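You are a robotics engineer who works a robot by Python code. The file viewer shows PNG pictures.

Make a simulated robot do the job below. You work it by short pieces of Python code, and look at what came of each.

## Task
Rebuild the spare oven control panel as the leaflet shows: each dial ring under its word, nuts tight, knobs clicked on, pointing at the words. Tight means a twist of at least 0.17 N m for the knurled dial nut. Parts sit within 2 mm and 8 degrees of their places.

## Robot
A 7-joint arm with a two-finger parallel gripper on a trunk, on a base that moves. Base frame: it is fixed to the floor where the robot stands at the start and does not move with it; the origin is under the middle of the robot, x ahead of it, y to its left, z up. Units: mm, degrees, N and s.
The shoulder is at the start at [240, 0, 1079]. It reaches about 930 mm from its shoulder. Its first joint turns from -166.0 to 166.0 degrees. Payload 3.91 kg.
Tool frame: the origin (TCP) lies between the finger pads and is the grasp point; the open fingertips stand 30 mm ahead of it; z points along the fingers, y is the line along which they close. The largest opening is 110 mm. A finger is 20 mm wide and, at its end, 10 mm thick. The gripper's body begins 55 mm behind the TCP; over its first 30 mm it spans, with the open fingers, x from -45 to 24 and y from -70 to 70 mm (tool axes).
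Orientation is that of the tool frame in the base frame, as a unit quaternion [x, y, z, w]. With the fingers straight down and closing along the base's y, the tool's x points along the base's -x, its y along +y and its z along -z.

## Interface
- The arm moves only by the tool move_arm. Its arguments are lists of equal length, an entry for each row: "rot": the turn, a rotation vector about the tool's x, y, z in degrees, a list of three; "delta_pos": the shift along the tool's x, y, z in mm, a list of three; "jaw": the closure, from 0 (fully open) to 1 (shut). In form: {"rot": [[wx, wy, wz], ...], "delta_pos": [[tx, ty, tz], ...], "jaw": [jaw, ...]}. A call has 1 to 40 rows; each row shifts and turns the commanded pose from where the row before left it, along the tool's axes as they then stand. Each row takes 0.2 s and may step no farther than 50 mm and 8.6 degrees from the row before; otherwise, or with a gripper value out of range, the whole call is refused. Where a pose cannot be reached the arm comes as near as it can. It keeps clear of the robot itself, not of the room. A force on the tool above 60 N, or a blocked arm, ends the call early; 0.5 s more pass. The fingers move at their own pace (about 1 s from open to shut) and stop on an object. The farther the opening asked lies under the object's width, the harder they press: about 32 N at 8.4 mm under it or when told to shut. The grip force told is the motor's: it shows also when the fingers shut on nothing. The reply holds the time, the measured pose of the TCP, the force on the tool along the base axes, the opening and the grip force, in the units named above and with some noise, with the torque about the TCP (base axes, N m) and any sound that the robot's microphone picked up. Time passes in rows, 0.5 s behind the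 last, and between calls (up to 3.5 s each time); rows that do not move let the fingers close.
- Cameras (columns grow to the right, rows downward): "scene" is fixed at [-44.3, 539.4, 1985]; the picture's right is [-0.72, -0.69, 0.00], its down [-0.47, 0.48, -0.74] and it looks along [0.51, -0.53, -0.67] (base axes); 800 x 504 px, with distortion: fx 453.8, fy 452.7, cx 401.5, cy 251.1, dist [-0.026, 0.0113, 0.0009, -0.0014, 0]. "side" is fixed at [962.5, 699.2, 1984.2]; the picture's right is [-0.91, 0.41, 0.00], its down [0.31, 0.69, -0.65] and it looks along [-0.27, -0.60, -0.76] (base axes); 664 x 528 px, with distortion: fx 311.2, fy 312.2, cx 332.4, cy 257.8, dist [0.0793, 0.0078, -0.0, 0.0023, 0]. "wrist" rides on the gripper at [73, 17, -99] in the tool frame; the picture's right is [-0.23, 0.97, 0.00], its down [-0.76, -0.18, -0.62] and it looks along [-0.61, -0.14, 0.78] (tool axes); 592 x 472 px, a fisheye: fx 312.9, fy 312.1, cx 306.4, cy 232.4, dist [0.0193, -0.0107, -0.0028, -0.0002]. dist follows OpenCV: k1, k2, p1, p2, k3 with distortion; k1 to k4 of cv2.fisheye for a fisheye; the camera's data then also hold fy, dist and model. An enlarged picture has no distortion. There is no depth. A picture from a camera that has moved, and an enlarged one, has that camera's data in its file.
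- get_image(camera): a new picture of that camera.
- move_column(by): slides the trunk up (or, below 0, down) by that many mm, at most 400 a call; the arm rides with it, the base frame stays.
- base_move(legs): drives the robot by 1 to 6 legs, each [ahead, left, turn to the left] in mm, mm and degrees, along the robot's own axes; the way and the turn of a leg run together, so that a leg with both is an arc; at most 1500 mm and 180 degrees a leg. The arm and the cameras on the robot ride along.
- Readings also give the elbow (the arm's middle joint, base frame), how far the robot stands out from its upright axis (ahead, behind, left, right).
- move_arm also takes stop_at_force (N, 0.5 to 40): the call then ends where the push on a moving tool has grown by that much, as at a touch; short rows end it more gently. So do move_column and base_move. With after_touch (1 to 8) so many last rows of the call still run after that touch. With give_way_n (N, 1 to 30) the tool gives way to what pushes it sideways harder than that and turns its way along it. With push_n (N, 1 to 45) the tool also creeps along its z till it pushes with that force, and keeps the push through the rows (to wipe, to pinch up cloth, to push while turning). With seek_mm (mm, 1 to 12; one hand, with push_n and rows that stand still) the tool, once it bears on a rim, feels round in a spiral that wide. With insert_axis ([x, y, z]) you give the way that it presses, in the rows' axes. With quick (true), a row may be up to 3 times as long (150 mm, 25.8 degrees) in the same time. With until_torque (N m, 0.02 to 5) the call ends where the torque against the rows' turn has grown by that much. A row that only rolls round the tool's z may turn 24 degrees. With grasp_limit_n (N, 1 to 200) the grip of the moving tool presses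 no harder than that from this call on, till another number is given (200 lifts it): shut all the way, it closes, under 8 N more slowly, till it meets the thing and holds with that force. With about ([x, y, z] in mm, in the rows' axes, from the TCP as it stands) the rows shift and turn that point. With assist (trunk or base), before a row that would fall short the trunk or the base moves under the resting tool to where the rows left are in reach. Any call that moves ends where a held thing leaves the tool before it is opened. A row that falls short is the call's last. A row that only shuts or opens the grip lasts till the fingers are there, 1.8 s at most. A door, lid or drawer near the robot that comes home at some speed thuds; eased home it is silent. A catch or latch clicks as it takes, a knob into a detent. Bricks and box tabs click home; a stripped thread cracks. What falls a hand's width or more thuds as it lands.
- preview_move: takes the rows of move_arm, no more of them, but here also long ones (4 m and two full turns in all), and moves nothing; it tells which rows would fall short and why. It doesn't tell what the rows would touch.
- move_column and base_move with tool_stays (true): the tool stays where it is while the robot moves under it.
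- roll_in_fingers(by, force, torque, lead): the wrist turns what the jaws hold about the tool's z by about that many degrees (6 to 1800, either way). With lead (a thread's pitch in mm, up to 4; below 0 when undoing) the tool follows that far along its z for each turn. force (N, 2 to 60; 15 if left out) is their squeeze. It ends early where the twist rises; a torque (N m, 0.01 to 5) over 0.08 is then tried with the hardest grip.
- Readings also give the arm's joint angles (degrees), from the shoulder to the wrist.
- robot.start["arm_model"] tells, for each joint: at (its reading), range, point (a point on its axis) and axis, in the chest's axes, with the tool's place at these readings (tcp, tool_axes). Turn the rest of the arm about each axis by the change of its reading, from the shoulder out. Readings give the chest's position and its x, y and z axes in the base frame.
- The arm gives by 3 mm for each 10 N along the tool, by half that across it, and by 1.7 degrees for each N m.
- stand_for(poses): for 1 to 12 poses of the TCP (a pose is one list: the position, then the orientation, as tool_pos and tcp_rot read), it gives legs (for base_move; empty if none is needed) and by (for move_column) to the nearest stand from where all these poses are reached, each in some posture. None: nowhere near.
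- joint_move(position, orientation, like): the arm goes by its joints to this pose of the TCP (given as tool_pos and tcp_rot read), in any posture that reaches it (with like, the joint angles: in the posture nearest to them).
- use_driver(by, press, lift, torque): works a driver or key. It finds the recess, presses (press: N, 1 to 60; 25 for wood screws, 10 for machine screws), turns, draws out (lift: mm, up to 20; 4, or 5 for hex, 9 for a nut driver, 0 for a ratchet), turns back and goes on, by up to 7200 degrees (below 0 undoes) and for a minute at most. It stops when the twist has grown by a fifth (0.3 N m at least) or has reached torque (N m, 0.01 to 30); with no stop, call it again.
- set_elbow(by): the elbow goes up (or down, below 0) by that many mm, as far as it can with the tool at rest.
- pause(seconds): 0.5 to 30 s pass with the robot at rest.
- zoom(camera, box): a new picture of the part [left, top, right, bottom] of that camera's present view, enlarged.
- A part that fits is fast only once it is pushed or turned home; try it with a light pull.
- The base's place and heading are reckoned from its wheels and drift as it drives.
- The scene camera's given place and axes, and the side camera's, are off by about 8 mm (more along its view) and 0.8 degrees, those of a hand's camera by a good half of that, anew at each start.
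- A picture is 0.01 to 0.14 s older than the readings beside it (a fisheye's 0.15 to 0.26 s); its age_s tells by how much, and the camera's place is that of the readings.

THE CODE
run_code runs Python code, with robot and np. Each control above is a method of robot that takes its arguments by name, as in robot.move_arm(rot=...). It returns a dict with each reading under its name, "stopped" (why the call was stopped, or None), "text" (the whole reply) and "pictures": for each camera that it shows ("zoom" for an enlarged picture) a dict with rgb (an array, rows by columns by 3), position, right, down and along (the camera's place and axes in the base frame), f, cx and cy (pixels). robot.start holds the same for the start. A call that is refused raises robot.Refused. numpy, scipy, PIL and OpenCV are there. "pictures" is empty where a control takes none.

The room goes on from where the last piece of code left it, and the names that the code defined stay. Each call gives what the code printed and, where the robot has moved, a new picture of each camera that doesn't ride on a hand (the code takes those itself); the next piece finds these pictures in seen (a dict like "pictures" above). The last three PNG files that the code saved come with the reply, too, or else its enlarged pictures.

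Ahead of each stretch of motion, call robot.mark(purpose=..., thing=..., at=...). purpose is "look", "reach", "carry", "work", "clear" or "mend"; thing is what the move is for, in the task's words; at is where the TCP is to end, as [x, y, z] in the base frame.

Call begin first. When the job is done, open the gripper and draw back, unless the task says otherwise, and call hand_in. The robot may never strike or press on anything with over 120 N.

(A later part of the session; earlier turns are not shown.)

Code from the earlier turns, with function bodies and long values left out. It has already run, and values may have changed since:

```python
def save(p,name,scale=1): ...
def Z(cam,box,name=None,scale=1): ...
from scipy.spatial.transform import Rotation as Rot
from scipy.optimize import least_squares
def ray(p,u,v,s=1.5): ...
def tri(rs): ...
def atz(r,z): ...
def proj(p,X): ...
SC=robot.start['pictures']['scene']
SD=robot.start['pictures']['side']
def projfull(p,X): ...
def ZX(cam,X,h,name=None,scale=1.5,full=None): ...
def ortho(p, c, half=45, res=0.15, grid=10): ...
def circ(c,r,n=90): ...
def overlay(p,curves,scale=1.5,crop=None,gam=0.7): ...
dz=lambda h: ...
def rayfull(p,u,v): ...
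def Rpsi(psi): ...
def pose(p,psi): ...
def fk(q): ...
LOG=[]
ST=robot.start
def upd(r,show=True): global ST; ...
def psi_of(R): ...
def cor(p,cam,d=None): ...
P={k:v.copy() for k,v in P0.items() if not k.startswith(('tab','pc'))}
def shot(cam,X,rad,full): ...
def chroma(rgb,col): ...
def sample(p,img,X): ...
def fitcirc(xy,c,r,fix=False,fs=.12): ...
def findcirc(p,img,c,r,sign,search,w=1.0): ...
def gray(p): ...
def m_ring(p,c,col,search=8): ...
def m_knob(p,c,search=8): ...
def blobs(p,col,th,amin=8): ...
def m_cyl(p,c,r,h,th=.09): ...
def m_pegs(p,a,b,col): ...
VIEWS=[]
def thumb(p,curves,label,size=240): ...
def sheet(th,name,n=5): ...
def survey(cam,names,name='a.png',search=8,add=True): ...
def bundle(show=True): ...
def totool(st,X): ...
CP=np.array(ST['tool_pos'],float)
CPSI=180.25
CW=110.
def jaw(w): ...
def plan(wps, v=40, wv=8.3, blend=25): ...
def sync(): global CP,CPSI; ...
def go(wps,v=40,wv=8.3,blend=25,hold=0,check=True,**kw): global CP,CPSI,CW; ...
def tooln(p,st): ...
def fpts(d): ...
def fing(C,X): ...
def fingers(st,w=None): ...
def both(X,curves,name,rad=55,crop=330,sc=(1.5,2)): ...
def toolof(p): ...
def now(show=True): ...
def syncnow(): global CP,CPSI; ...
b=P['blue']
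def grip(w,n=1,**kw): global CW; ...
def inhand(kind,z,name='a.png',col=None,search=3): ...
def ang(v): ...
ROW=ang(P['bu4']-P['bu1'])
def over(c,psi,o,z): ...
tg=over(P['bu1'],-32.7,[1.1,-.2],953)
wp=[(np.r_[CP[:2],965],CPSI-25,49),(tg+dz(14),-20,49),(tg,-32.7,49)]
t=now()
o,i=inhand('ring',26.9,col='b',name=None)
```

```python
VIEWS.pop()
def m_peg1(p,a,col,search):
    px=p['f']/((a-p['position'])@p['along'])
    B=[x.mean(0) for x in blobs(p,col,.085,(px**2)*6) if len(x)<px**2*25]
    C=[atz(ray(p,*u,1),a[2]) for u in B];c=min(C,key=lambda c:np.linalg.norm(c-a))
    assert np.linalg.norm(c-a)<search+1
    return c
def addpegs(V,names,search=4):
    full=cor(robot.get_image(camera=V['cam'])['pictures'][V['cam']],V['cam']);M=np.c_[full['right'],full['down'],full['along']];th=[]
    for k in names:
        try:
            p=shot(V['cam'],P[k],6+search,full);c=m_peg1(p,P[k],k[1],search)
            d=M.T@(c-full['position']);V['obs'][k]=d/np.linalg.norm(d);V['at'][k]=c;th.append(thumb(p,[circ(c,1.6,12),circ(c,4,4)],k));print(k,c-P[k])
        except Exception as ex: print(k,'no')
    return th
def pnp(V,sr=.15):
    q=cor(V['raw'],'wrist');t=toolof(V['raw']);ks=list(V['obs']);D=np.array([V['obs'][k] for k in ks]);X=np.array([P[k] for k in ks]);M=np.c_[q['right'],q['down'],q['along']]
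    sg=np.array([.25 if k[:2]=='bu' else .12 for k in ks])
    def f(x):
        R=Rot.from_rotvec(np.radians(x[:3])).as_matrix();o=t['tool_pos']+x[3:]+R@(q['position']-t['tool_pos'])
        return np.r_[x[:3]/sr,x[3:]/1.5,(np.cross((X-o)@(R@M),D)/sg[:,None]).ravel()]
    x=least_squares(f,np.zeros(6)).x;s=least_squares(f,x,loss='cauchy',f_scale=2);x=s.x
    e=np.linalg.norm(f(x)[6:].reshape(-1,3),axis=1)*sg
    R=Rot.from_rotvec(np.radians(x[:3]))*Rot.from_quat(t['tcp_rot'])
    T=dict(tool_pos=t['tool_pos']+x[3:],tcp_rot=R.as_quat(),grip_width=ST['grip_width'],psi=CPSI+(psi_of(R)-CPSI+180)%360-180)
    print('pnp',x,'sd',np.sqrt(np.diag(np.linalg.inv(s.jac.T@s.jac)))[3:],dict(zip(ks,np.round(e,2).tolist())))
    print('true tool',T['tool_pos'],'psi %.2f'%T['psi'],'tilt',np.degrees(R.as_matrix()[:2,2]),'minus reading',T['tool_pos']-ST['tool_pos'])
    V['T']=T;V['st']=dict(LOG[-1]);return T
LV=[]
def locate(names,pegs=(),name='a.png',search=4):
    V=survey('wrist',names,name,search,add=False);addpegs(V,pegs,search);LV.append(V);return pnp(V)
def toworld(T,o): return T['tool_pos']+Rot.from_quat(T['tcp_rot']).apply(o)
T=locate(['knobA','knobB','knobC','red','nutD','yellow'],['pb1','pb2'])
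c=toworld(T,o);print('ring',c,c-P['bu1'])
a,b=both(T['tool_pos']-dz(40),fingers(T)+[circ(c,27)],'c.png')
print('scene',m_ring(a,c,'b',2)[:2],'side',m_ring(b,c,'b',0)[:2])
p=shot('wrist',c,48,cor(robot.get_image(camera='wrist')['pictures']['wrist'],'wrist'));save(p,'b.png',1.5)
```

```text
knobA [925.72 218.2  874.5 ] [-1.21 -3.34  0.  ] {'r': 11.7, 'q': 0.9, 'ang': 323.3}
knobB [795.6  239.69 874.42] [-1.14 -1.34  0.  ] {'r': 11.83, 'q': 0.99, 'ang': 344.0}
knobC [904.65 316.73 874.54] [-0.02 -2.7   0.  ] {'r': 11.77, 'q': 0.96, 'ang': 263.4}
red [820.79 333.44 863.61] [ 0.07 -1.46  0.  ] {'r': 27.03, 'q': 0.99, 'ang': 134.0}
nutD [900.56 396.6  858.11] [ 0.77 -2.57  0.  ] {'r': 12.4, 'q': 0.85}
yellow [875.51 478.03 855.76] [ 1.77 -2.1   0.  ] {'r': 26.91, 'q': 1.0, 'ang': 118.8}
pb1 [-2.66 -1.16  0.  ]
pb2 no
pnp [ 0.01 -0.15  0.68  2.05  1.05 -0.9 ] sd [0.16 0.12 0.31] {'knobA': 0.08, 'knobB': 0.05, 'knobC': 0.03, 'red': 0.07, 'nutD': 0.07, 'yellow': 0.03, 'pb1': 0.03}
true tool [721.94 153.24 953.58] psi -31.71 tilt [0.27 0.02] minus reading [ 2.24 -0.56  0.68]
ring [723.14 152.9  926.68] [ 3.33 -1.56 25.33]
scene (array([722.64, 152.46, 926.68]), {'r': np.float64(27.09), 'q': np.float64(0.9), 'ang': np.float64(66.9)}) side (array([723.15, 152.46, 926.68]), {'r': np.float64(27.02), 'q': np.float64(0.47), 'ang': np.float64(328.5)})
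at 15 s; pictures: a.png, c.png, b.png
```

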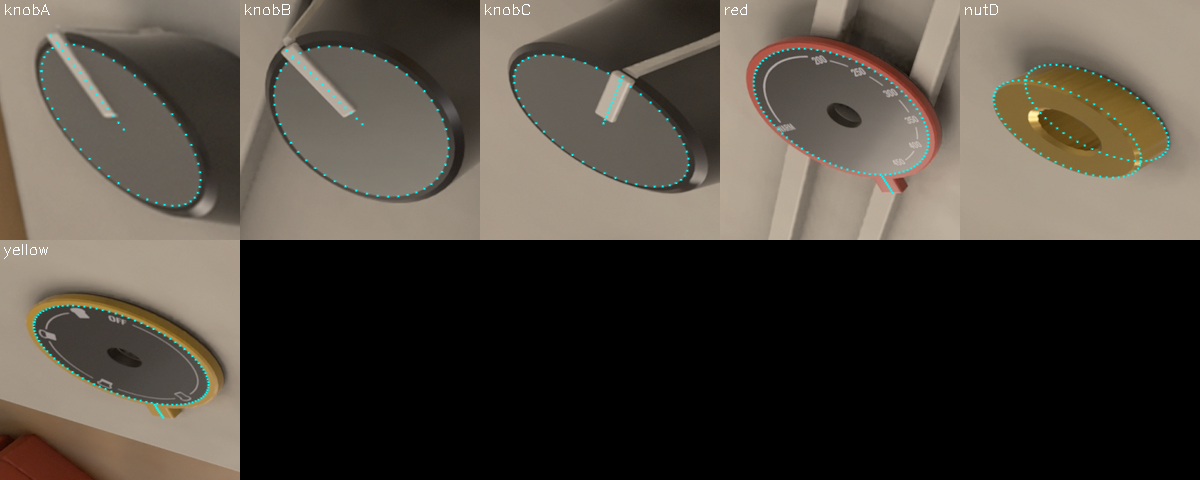

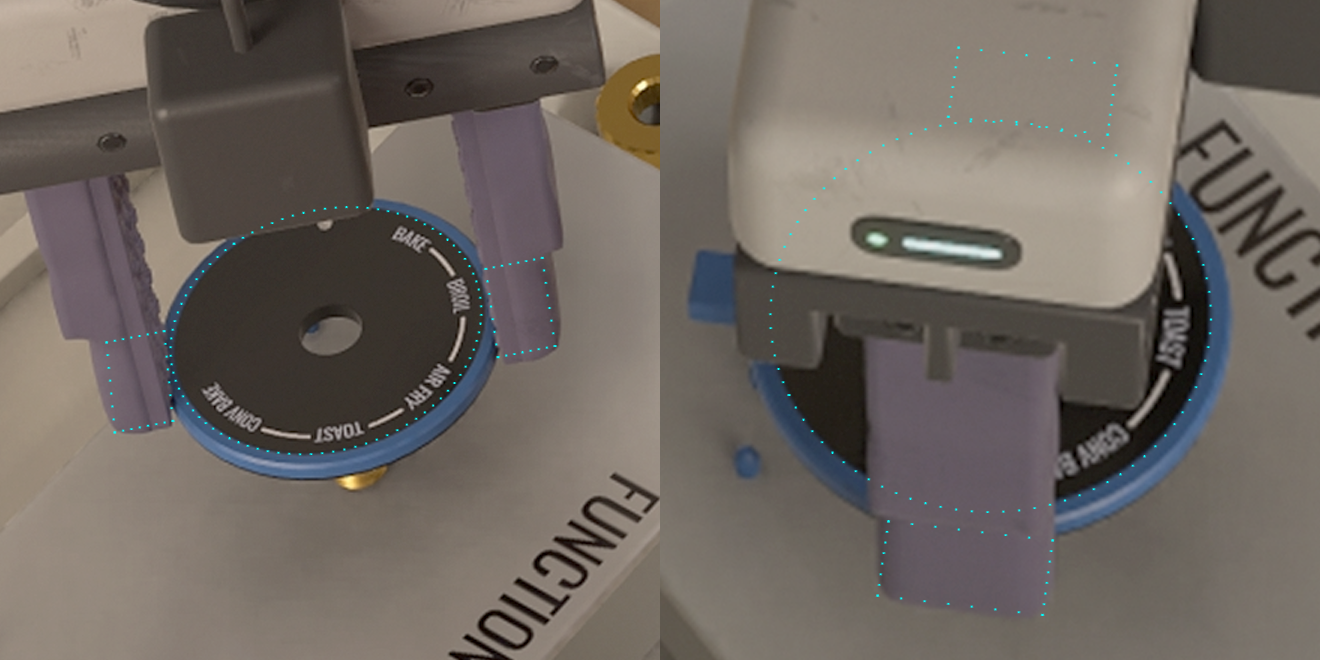

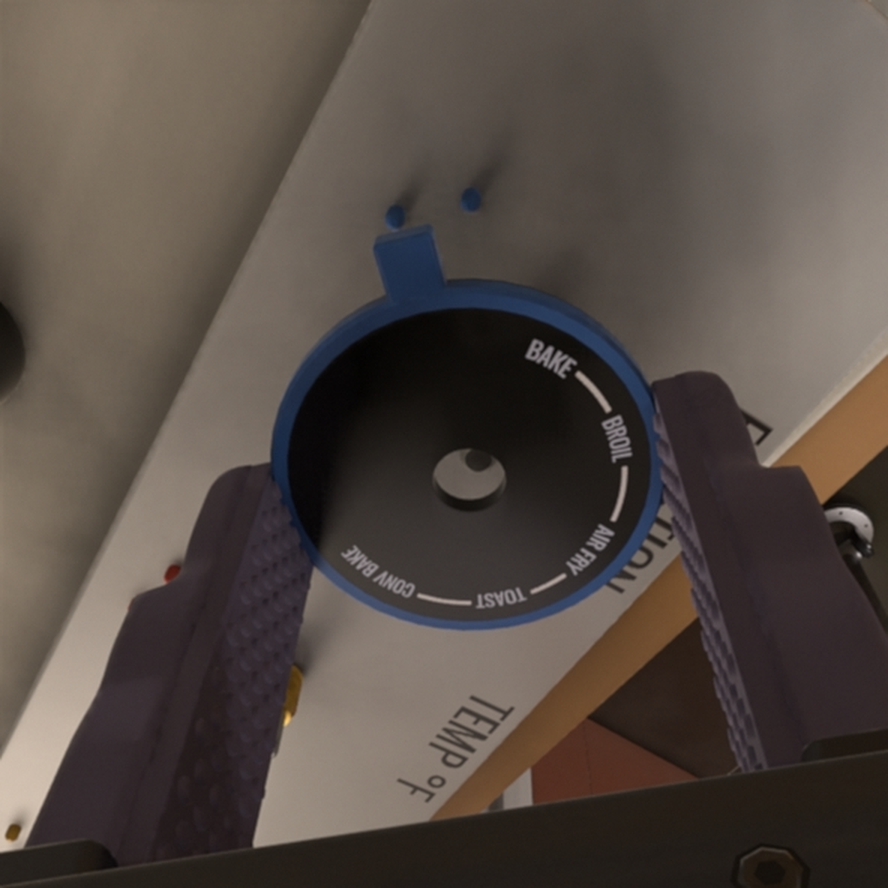

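```python
def rel(steps,w=None,**kw):
    # steps: list of (world shift from here, yaw change from here)
    global CP,CPSI
    sync()
    return go([(CP+np.array(d,float),CPSI+a,CW if w is None else w) for d,a in steps],**kw)
rel([([-3.1,1.9,-5],-1.2),([-3.1,1.9,-19],-1.2)],v=4,blend=2,stop_at_force=3)
o,i=inhand('ring',26.9,col='b',name='b.png')
T=locate(['knobA','knobB','knobC','red','nutD','yellow'],['pb1','pb2'],None)
c=toworld(T,o);print('ring',c,c-P['bu1'])
a,b=both(T['tool_pos']-dz(30),[circ(c,27)],'c.png')
print('scene',m_ring(a,c,'b',2)[:2],'side',m_ring(b,c,'b',0)[:2])
```

```text
clock: 17.0
tool_pos: [716.3, 156.4, 932.7]
tcp_rot: [0.957, -0.291, 0.001, 0.001]
force: [-2.3, -0.1, 0.2]
ft_torque: [0.03, 0.01, 0.03]
grip_width: 56.5
grip_force: 25.6
joint angles: [62.2, 107.8, -88.5, 128.4, -75.2, 80.2, 99.1]
elbow: [534.8, -152.4, 1191.7]
joints allow a turn about the tool's z of: [80.0, -270.0]
robot x, y, heading: [105.7, 134.1, 0.3]
chest position: [244.8, 133.6, 1079.6]
psi -33.83 zaxis [ 0.08 -0.14]
rows 7 err [-0.3  0.7 -1.2] stopped None
in hand [ 1.08 -0.27 26.9 ] {'r': 27.05, 'q': 0.98, 'ang': 326.5, 'rel': 0.19}
knobA failed TypeError("'NoneType' object is not subscriptable")
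knobB [793.3  240.61 874.42] [-3.44 -0.42  0.  ] {'r': 11.68, 'q': 0.97, 'ang': 345.2}
knobC failed TypeError("'NoneType' object is not subscriptable")
red [816.97 333.64 863.61] [-3.75 -1.27  0.  ] {'r': 26.67, 'q': 0.99, 'ang': 134.5}
nutD [894.91 397.06 858.11] [-4.88 -2.11  0.  ] {'r': 12.27, 'q': 0.88}
yellow [869.16 477.3  855.76] [-4.58 -2.83  0.  ] {'r': 26.61, 'q': 1.0, 'ang': 119.1}
pb1 [-2.7   0.37  0.  ]
pb2 no
pnp [ 0.05 -0.13 -0.1   2.9  -0.67  1.13] sd [0.16 0.16 0.36] {'knobB': 0.06, 'red': 0.05, 'nutD': 0.11, 'yellow': 0.05, 'pb1': 0.04}
true tool [718.56 155.7  934.2 ] psi -33.79 tilt [0.16 0.06] minus reading [ 2.26 -0.7   1.5 ]
ring [719.68 155.36 907.3 ] [-0.13  0.89  5.95]
scene (array([719.08, 155.25, 907.3 ]), {'r': np.float64(27.13), 'q': np.float64(0.87), 'ang': np.float64(65.6)}) side (array([719.62, 155.13, 907.3 ]), {'r': np.float64(26.96), 'q': np.float64(0.55), 'ang': np.float64(327.2)})
at 17 s; pictures: scene, side, b.png, c.png
```

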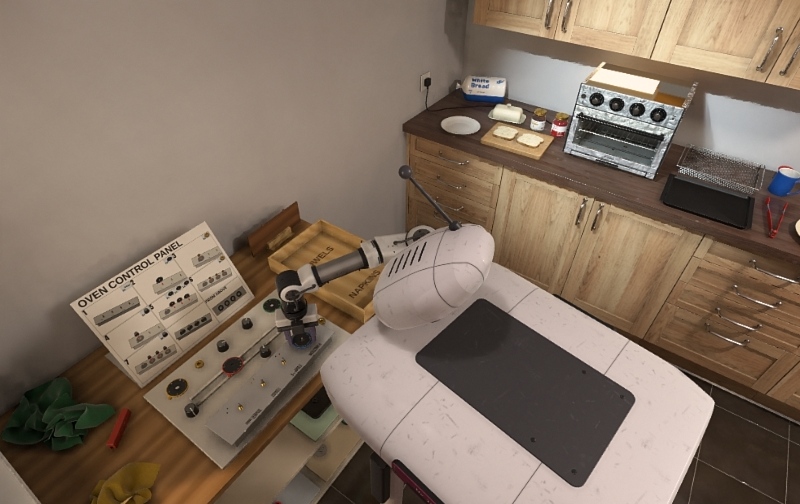

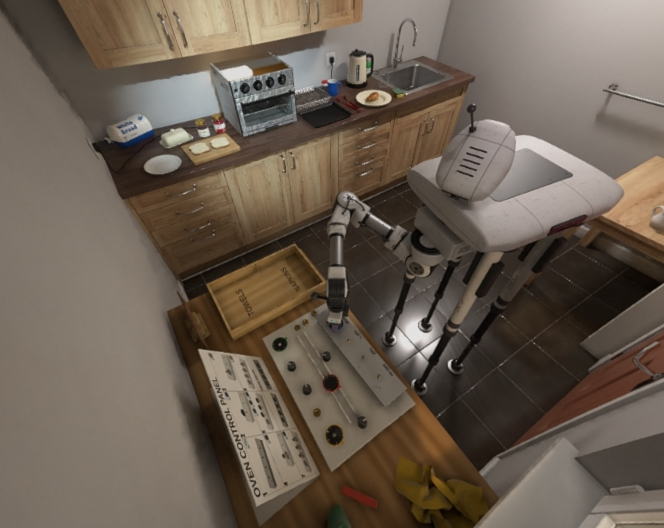

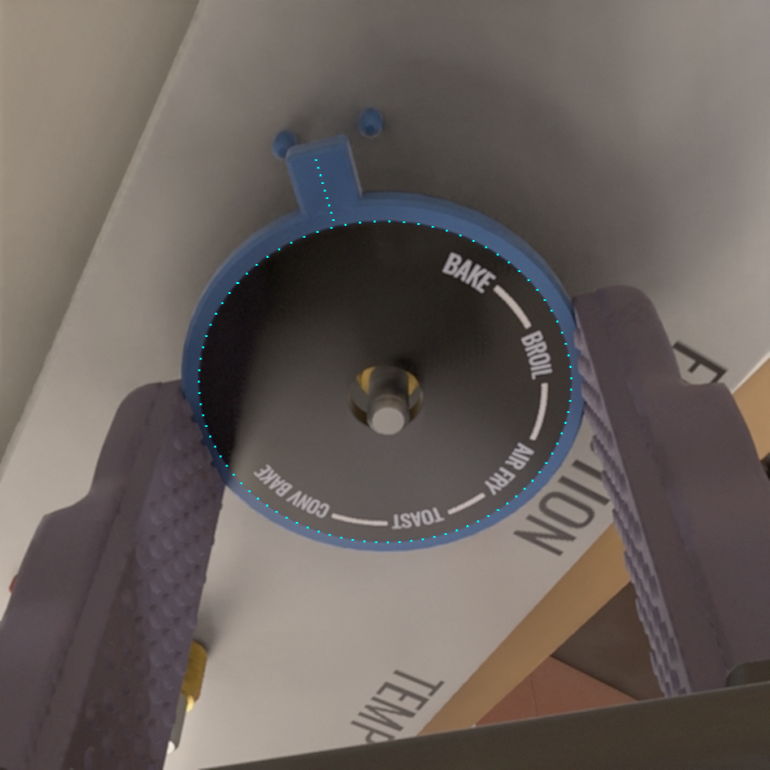

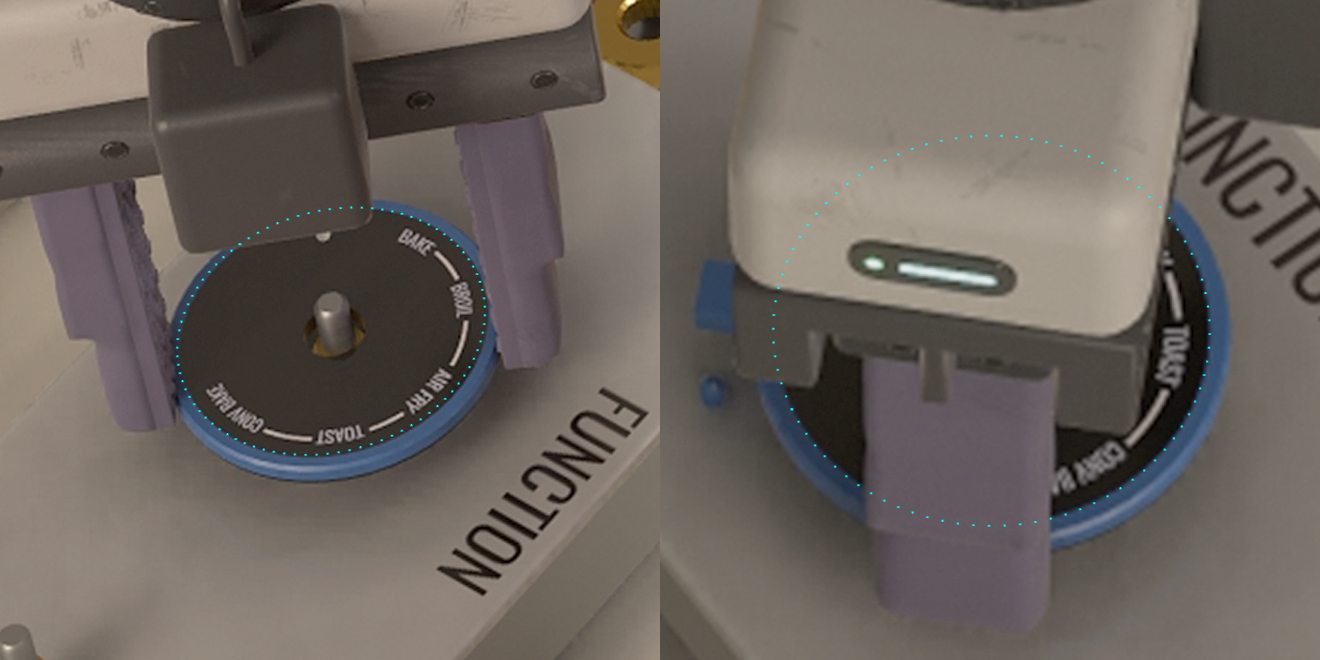

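```python
rel([([.35,-.75,-.8],.8),([.35,-.75,-13.6],.8)],v=2,blend=.3,stop_at_force=4)
o,i=inhand('ring',26.9,col='b',name='b.png')
T=locate(['knobB','red','nutD','yellow'],['pb1','pb2'],None)
c=toworld(T,o);print('ring',c,c-P['bu1'])
a,b=both(T['tool_pos']-dz(30),[circ(c,27)],'c.png')
print('scene',m_ring(a,c,'b',2)[:2],'side',m_ring(b,c,'b',0)[:2])
```

```text
clock: 19.1
tool_pos: [718.1, 156.2, 923.8]
tcp_rot: [0.959, -0.282, 0.0, 0.001]
force: [0.9, -0.1, -0.3]
ft_torque: [0.0, -0.03, 0.03]
grip_width: 56.5
grip_force: 25.1
joint angles: [62.0, 107.2, -89.9, 128.4, -76.4, 79.6, 98.2]
elbow: [539.7, -152.0, 1185.9]
joints allow a turn about the tool's z of: [80.0, -270.0]
robot x, y, heading: [105.7, 134.1, 0.3]
chest position: [244.9, 133.6, 1079.6]
stopped in row 8: the force on the tool changed by as much as was asked; the commanded pose now lies on the row's line, as far along as the tool got
psi -32.77 zaxis [-0.03 -0.11]
rows 9 err [1.45 0.55 4.7 ] stopped stopped in row 8: the force on the tool changed by as much as was asked; the commanded pose now lies on the row's line, as far along as the tool got
in hand [ 1.09 -0.28 26.9 ] {'r': 27.04, 'q': 0.98, 'ang': 328.3, 'rel': 1.11}
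knobB [794.61 241.31 874.42] [-2.13  0.28  0.  ] {'r': 11.77, 'q': 1.0, 'ang': 345.5}
red [818.72 334.85 863.61] [-1.99 -0.05  0.  ] {'r': 26.84, 'q': 0.97, 'ang': 134.6}
nutD failed TypeError("'NoneType' object is not subscriptable")
yellow [871.59 479.22 855.76] [-2.16 -0.91  0.  ] {'r': 26.78, 'q': 1.0, 'ang': 119.1}
pb1 no
pb2 no
pnp [ 0.07 -0.03  0.06  2.1  -0.64  0.1 ] sd [0.21 0.67 0.85] {'knobB': 0.06, 'red': 0.06, 'yellow': 0.02}
true tool [719.34 154.37 924.37] psi -32.75 tilt [0.11 0.04] minus reading [ 1.24 -1.83  0.57]
ring [720.46 154.03 897.47] [ 0.65 -0.44 -3.88]
scene (array([720.56, 154.25, 897.47]), {'r': np.float64(27.13), 'q': np.float64(0.84), 'ang': np.float64(66.6)}) side (array([720.65, 154.32, 897.47]), {'r': np.float64(27.0), 'q': np.float64(0.52), 'ang': np.float64(331.4)})
at 19 s; pictures: scene, side, b.png, c.png
```

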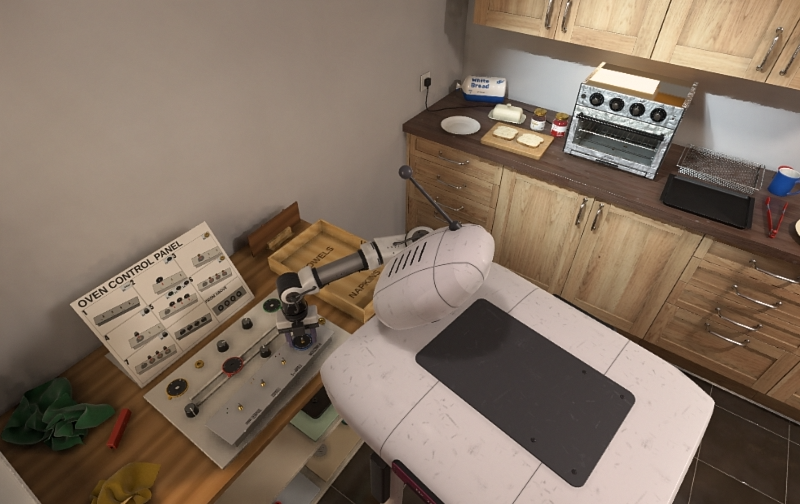

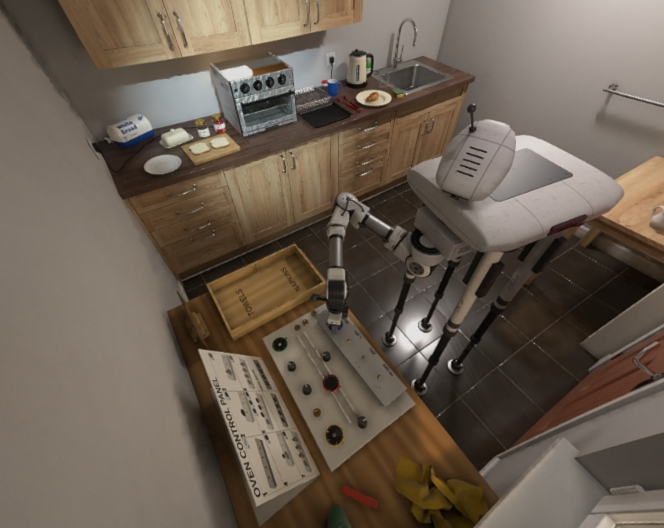

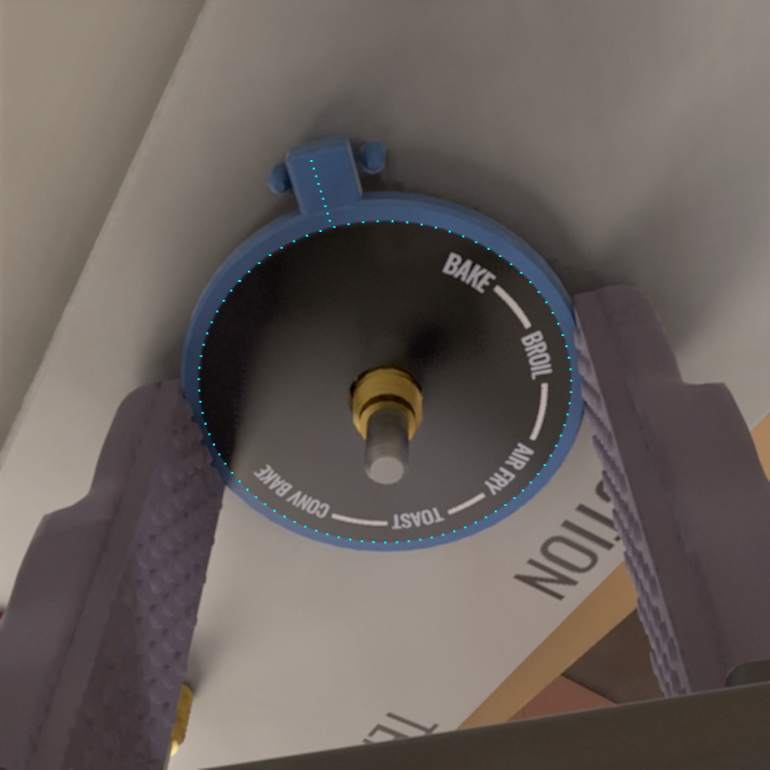

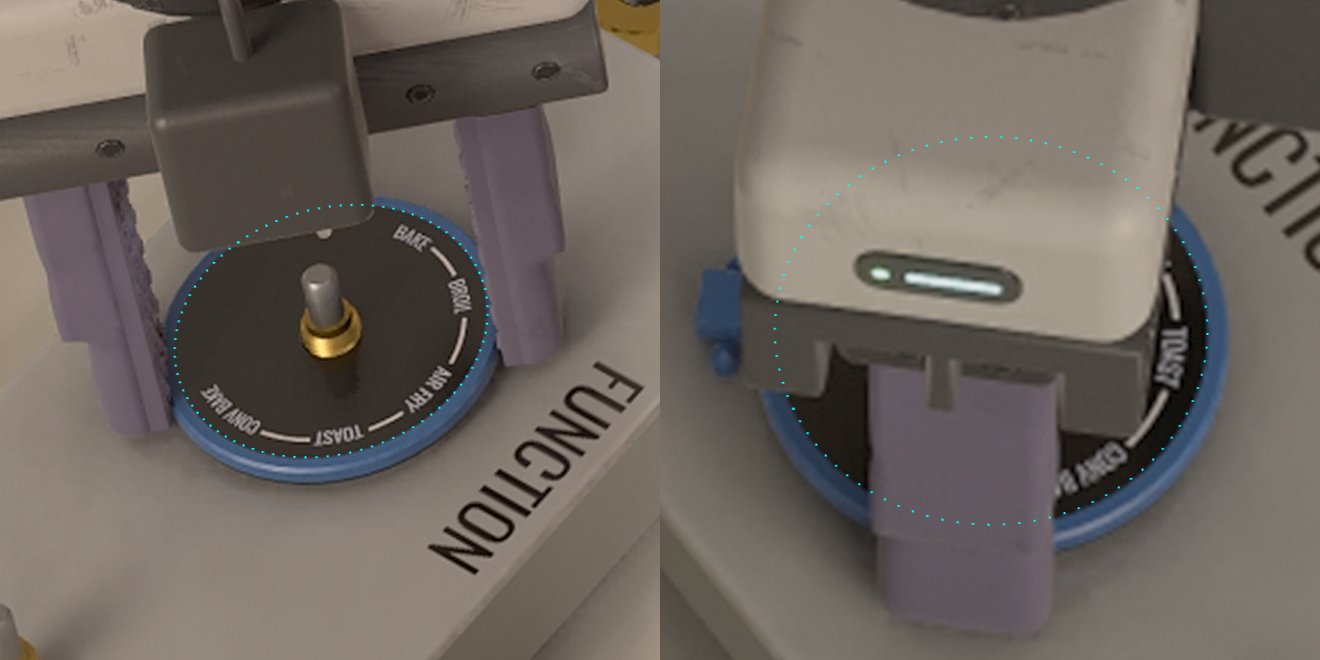

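```python
rel([([-.6,.1,-.6],0),([-.6,.1,-4.2],0)],v=1.2,blend=.2,stop_at_force=6)
o,i=inhand('ring',26.9,col='b',name='b.png')
T=locate(['knobB','red','yellow'],[],None)
c=toworld(T,o);print('ring',c,c-P['bu1'])
a,b=both(T['tool_pos']-dz(30),[circ(c,27)],'c.png')
def fixed_ring(c,col,sides=('scene','side')):
    rs=[]
    for cam in sides:
        p=shot(cam,c,42,cor({'scene':SC,'side':SD}[cam],cam));x,i,_=m_ring(p,c,col,0);print(cam,x,{a:float(b) for a,b in i.items()});d=x-p['position'];rs.append((p['position'],d/np.linalg.norm(d)))
    x,e=tri(rs);print('fixed cameras',x,e);return x
fixed_ring(c,'b')
```

```text
clock: 21.1
tool_pos: [717.2, 154.3, 922.5]
tcp_rot: [0.959, -0.282, 0.0, 0.001]
force: [0.1, 0.5, 0.3]
ft_torque: [0.01, 0.01, -0.01]
grip_width: 56.5
grip_force: 25.8
joint angles: [61.9, 107.1, -90.2, 128.4, -76.7, 79.4, 98.3]
elbow: [539.3, -153.4, 1186.3]
joints allow a turn about the tool's z of: [80.0, -270.0]
robot x, y, heading: [105.6, 134.1, 0.3]
chest position: [244.8, 133.6, 1079.5]
stopped in row 6: the force on the tool changed by as much as was asked; the commanded pose now lies on the row's line, as far along as the tool got
psi -32.77 zaxis [-0.03 -0.11]
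rows 6 err [-0.3 -2.   2.9] stopped stopped in row 6: the force on the tool changed by as much as was asked; the commanded pose now lies on the row's line, as far along as the tool got
in hand [ 1.09 -0.28 26.9 ] {'r': 27.04, 'q': 0.98, 'ang': 327.1, 'rel': -0.14}
knobB [795.37 240.8  874.42] [-1.37 -0.22  0.  ] {'r': 11.76, 'q': 0.98, 'ang': 345.7}
red [819.37 334.34 863.61] [-1.34 -0.57  0.  ] {'r': 26.81, 'q': 0.98, 'ang': 134.9}
yellow [872.05 478.68 855.76] [-1.69 -1.45  0.  ] {'r': 26.77, 'q': 1.0, 'ang': 119.2}
pnp [ 0.06 -0.03  0.    1.25 -0.22  0.28] sd [0.21 0.67 0.84] {'knobB': 0.05, 'red': 0.07, 'yellow': 0.03}
true tool [719.31 154.46 922.32] psi -32.76 tilt [0.16 0.04] minus reading [ 2.11  0.16 -0.18]
ring [720.45 154.12 895.42] [ 0.64 -0.34 -5.93]
scene [720.62 154.27 895.42] {'r': 27.13, 'q': 0.84, 'ang': 67.2}
side [720.67 154.16 895.42] {'r': 26.96, 'q': 0.57, 'ang': 330.1}
fixed cameras [720.66 154.21 895.39] [0.1, 0.1]
at 21 s; pictures: scene, side, b.png, c.png
```

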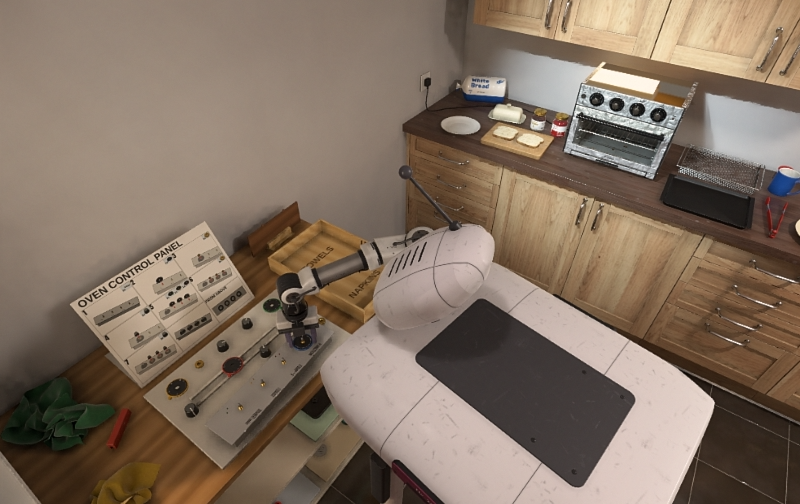

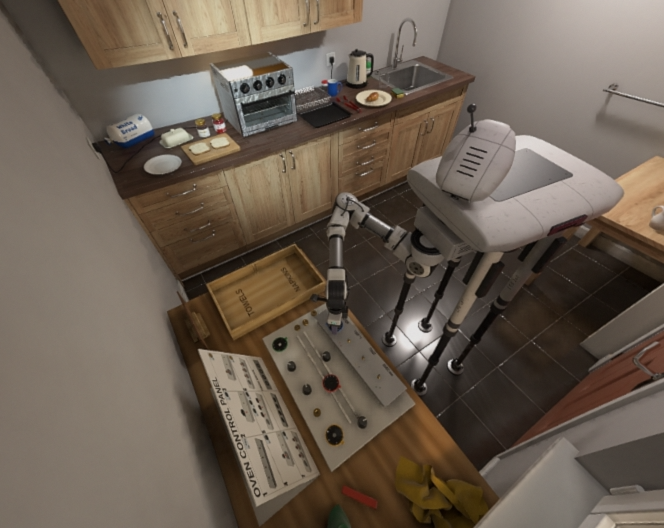

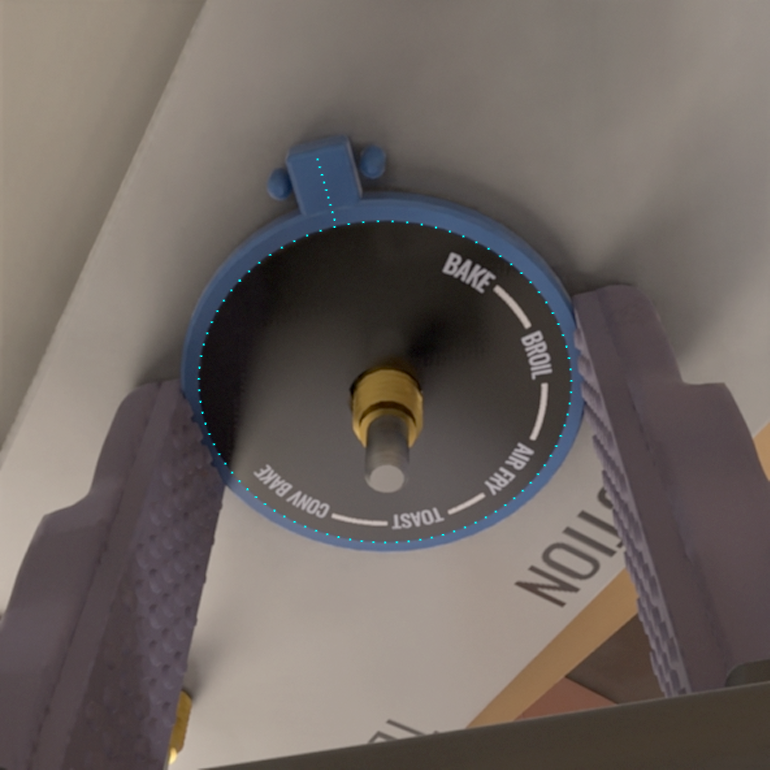

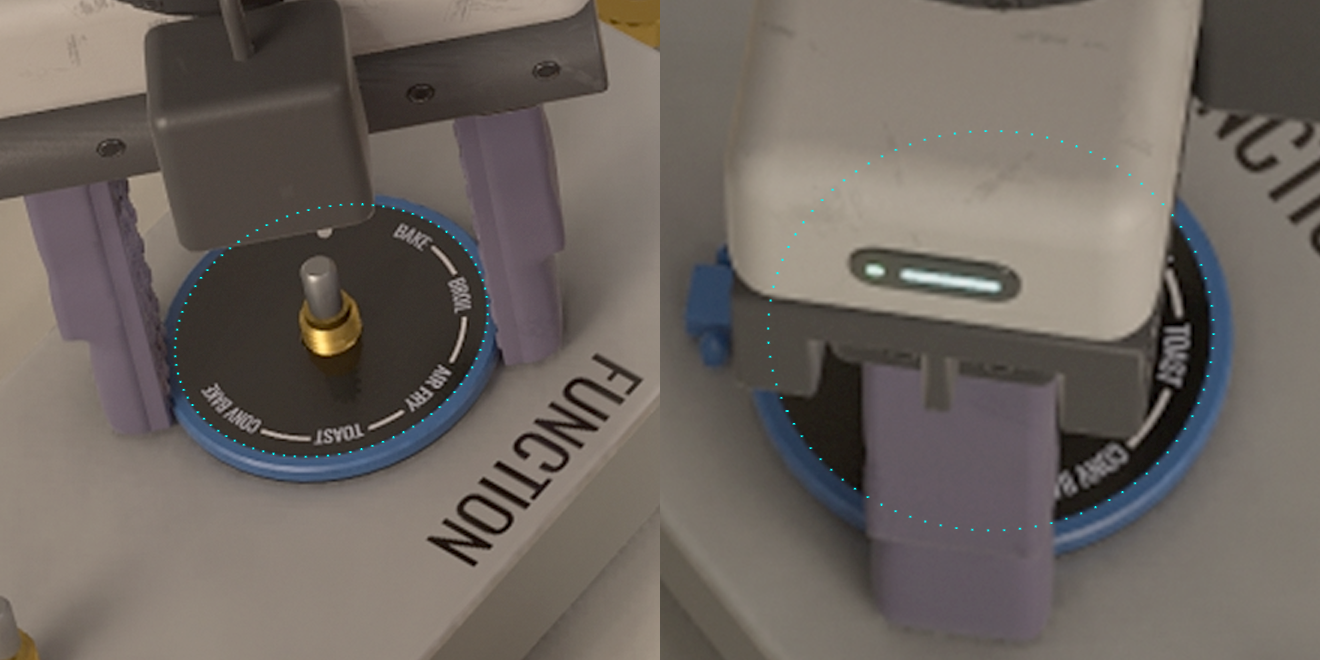

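```python
def truth(T):
    global CP,CPSI
    CP=np.array(T['tool_pos'],float);CPSI=float(T['psi'])
truth(T)
robot.mark(purpose='clear',thing='blue dial ring',at=[CP[0],CP[1],965])
grip(66)
n=P['nutB']
robot.mark(purpose='reach',thing='knurled dial nut',at=[n[0],n[1],882.7])
go([(np.r_[CP[:2],935],CPSI,66),(np.r_[CP[:2],968],CPSI,66),(np.r_[n[:2],962],13,38),(np.r_[n[:2],903],13,38)],v=25,blend=18)
P['blue']=fixed_ring(np.r_[P['bu1'][:2]+[.6,-.3],895],'b')
T=locate(['nutA','nutB','nutC','blue','green','knobB'],[],'a.png')
save(robot.get_image(camera='wrist')['pictures']['wrist'],'b.png',1.5)
a,b=both(P['blue'],[circ(P['blue'],27)],'c.png')
```

```text
clock: 21.8
tool_pos: [717.2, 154.3, 922.6]
tcp_rot: [0.959, -0.282, 0.0, 0.001]
force: [-0.5, -0.1, -0.4]
mean force: [-0.04, -0.15, 0.03]
ft_torque: [0.0, -0.01, 0.03]
grip_width: 66.1
grip_force: 0.2
joint angles: [61.9, 107.1, -90.2, 128.5, -76.7, 79.4, 98.3]
elbow: [538.5, -151.1, 1187.0]
joints allow a turn about the tool's z of: [80.0, -270.0]
robot x, y, heading: [105.7, 134.1, 0.3]
chest position: [244.9, 133.6, 1079.6]
psi -32.77 zaxis [-0.03 -0.11]
clock: 24.5
tool_pos: [814.6, 75.8, 902.1]
tcp_rot: [0.994, 0.113, -0.001, 0.0]
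force: [-0.1, -0.4, -0.3]
ft_torque: [0.02, 0.01, 0.04]
grip_width: 37.8
grip_force: 0.0
joint angles: [61.6, 98.5, -92.2, 109.0, -82.5, 85.2, 34.2]
elbow: [547.9, -162.7, 1134.4]
joints allow a turn about the tool's z of: [140.0, -200.0]
robot x, y, heading: [105.7, 134.1, 0.3]
chest position: [244.9, 133.6, 1079.6]
psi 12.97 zaxis [-0.11 -0.01]
rows 11 err [-2.83  1.38 -0.9 ] stopped None
scene [720.84 154.17 895.  ] {'r': 27.04, 'q': 1.0, 'ang': 326.6}
side [720.53 153.97 895.  ] {'r': 26.99, 'q': 1.0, 'ang': 328.2}
fixed cameras [720.61 154.23 895.37] [0.1, 0.1]
nutA [854.23  83.33 858.05] [-0.8   0.37  0.  ] {'r': 12.32, 'q': 0.9}
nutB [817.06  74.77 858.12] [-0.36  0.35  0.  ] {'r': 12.35, 'q': 0.99}
nutC [770.4   50.66 858.03] [-0.14  0.68  0.  ] {'r': 12.35, 'q': 0.61}
blue [719.64 157.57 895.37] [-0.97  3.34  0.  ] {'r': 26.65, 'q': 0.38, 'ang': 352.6}
green failed TypeError("'NoneType' object is not subscriptable")
knobB [797.27 239.58 874.42] [ 0.53 -1.44  0.  ] {'r': 12.25, 'q': 0.82, 'ang': 24.0}
pnp [ 0.12  0.01  0.12  1.04 -0.52  1.15] sd [0.16 0.12 0.26] {'nutA': 0.14, 'nutB': 0.09, 'nutC': 0.02, 'knobB': 0.06}
true tool [817.37  76.16 903.41] psi 13.09 tilt [-0.22  0.22] minus reading [2.77 0.36 1.31]
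at 24 s; pictures: scene, side, a.png, b.png, c.png
```

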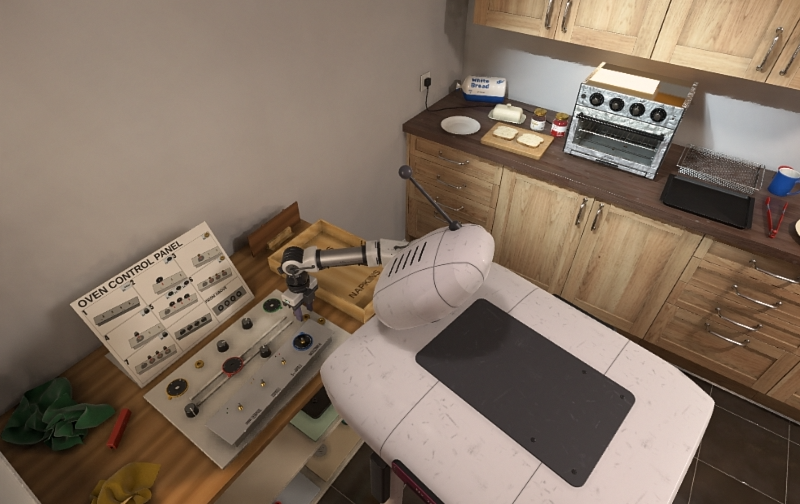

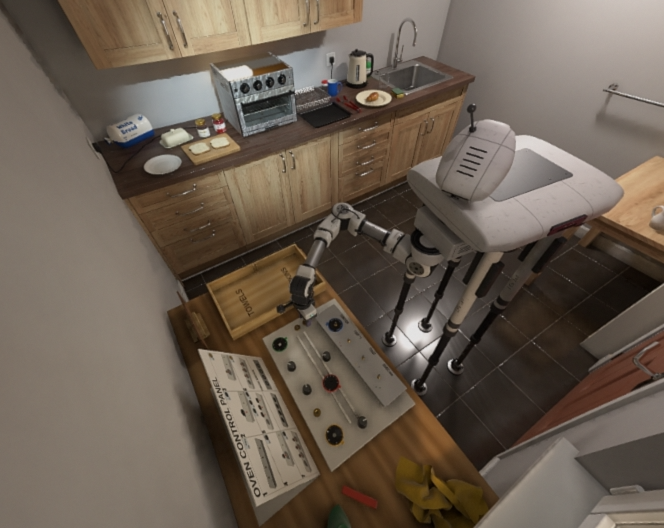

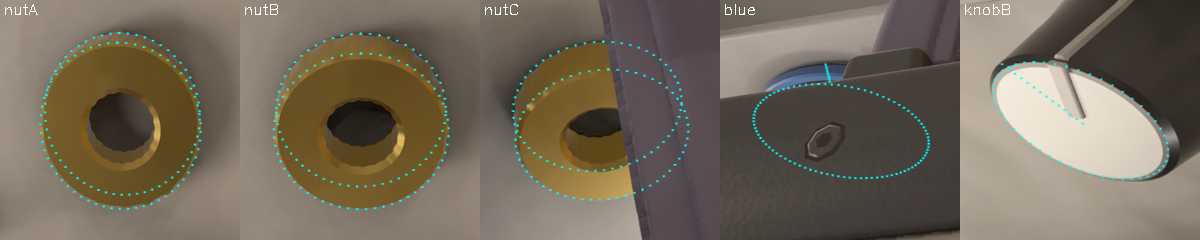

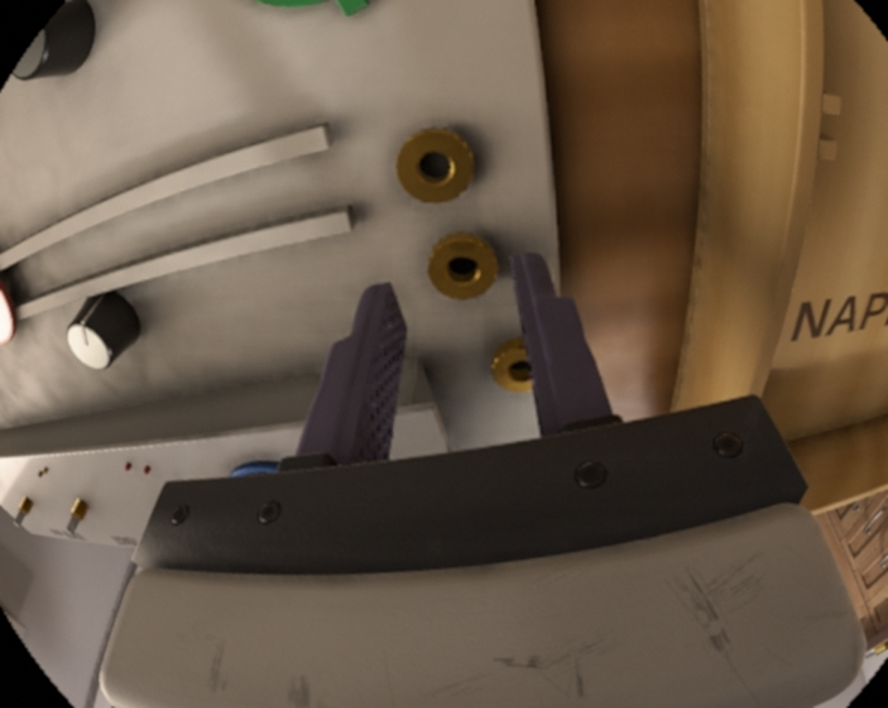

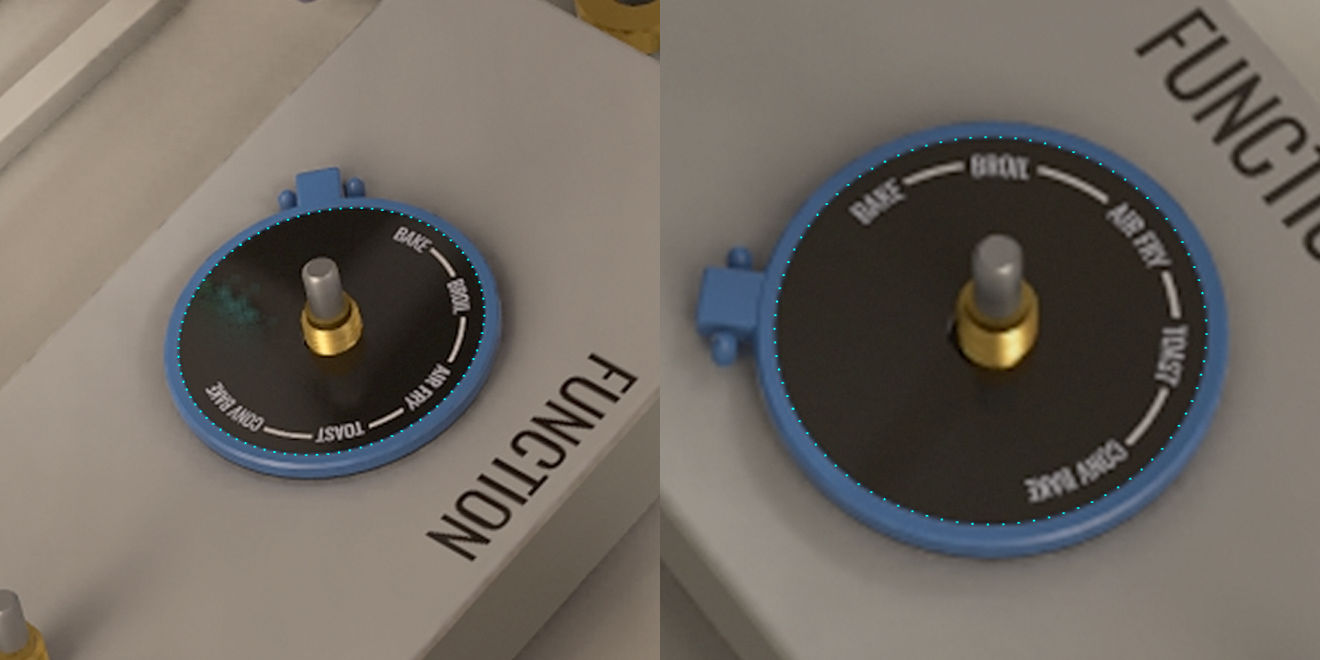

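```python
truth(T)
go([(np.r_[n[:2],893],13,38),(np.r_[n[:2],883.2],13,38)],v=6,blend=3,stop_at_force=6)
T=locate(['nutA','nutB','knobB'],[],None)
print('nut in tool',totool(T,n))
o,i=inhand('nut',totool(T,n)[2],name='b.png')
```

```text
clock: 25.8
tool_pos: [815.9, 74.1, 882.0]
tcp_rot: [0.994, 0.113, -0.001, 0.0]
force: [-0.4, -0.5, 4.0]
ft_torque: [-0.04, -0.02, 0.01]
grip_width: 37.8
grip_force: 0.0
joint angles: [61.6, 97.2, -94.2, 109.0, -84.4, 83.8, 34.1]
elbow: [545.6, -163.9, 1123.6]
joints allow a turn about the tool's z of: [140.0, -200.0]
robot x, y, heading: [105.7, 134.1, 0.3]
chest position: [244.7, 133.6, 1079.7]
psi 12.97 zaxis [-0.11 -0.01]
rows 5 err [-1.53 -0.32 -1.2 ] stopped None
nutA [854.4   83.86 858.05] [-0.63  0.91  0.  ] {'r': 12.23, 'q': 0.9}
nutB [817.49  75.38 858.12] [0.06 0.95 0.  ] {'r': 12.23, 'q': 0.99}
knobB [798.4  237.87 874.42] [ 1.66 -3.16  0.  ] {'r': 12.11, 'q': 0.86, 'ang': 9.5}
pnp [ 0.21  0.02  0.13  1.36 -1.17  2.22] sd [0.24 0.11 0.48] {'nutA': 0.11, 'nutB': 0.09, 'knobB': 0.06}
true tool [818.02  73.78 884.18] psi 13.05 tilt [-0.15  0.19] minus reading [ 2.12 -0.32  2.18]
nut in tool [-0.38 -0.66 26.07]
in hand [-0.41 -0.59 26.07] {'r': 12.4, 'q': 1.0, 'rel': -12.92}
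at 26 s; pictures: scene, side, b.png
```

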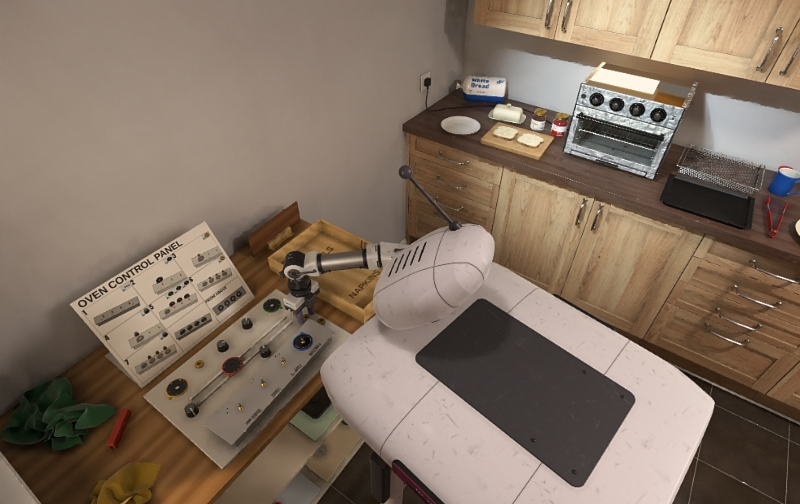

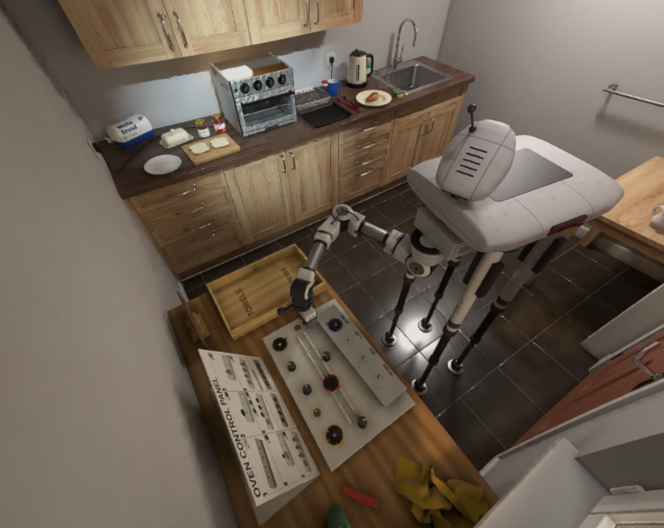

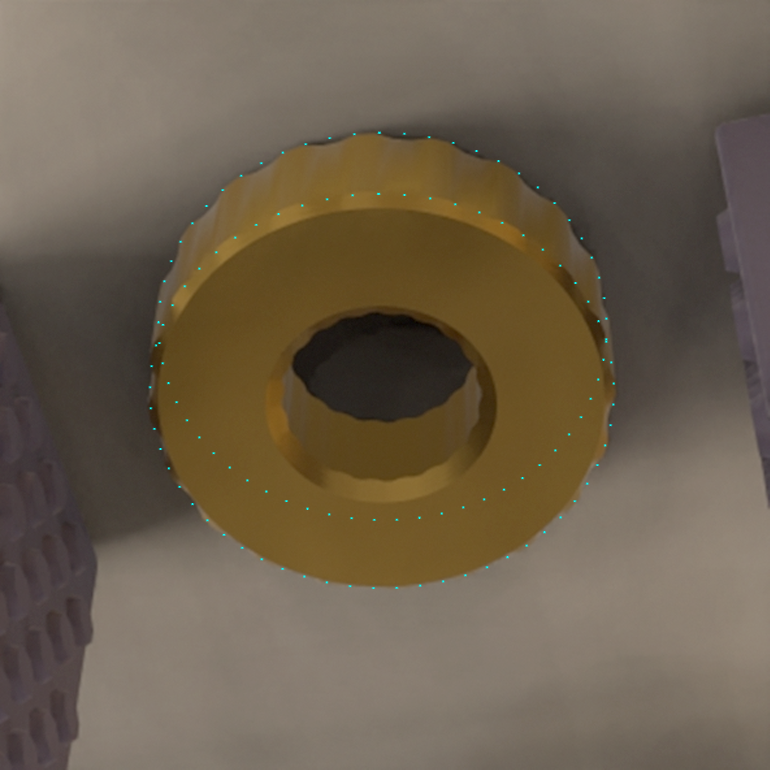

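```python
CW=16
upd(robot.move_arm(rot=[[0,0,0]]*4,delta_pos=[[-.2,0,.8]]+[[0,0,0]]*3,jaw=[jaw(30)]+[jaw(16)]*3))
T=locate(['nutA','knobB'],[],None)
o,i=inhand('nut',25.4,name='b.png')
```

```text
clock: 27.4
tool_pos: [815.7, 74.0, 882.0]
tcp_rot: [0.994, 0.112, 0.001, 0.0]
force: [0.7, -0.8, 5.5]
mean force: [1.24, 0.76, 4.94]
ft_torque: [0.05, 0.02, -0.03]
grip_width: 23.7
grip_force: 31.5
joint angles: [61.7, 97.2, -94.2, 109.1, -84.6, 83.7, 34.1]
elbow: [545.6, -163.9, 1123.6]
joints allow a turn about the tool's z of: [140.0, -200.0]
robot x, y, heading: [105.6, 134.1, 0.3]
chest position: [244.5, 133.6, 1079.7]
psi 12.86 zaxis [0.11 0.01]
nutA [853.26  84.75 858.05] [-1.77  1.79  0.  ] {'r': 12.4, 'q': 0.9}
knobB [795.44 241.72 874.42] [-1.3  0.7  0. ] {'r': 12.4, 'q': 0.88, 'ang': 4.5}
pnp [ 0.03  0.   -0.    1.97 -1.85  0.64] sd [0.2  0.13 0.47] {'nutA': 0.02, 'knobB': 0.01}
true tool [817.99  73.37 882.95] psi 13.07 tilt [0.12 0.06] minus reading [ 2.29 -0.63  0.95]
in hand [-1.24 -0.5  25.4 ] {'r': 12.49, 'q': 0.9, 'rel': -13.07}
at 27 s; pictures: scene, side, b.png
```

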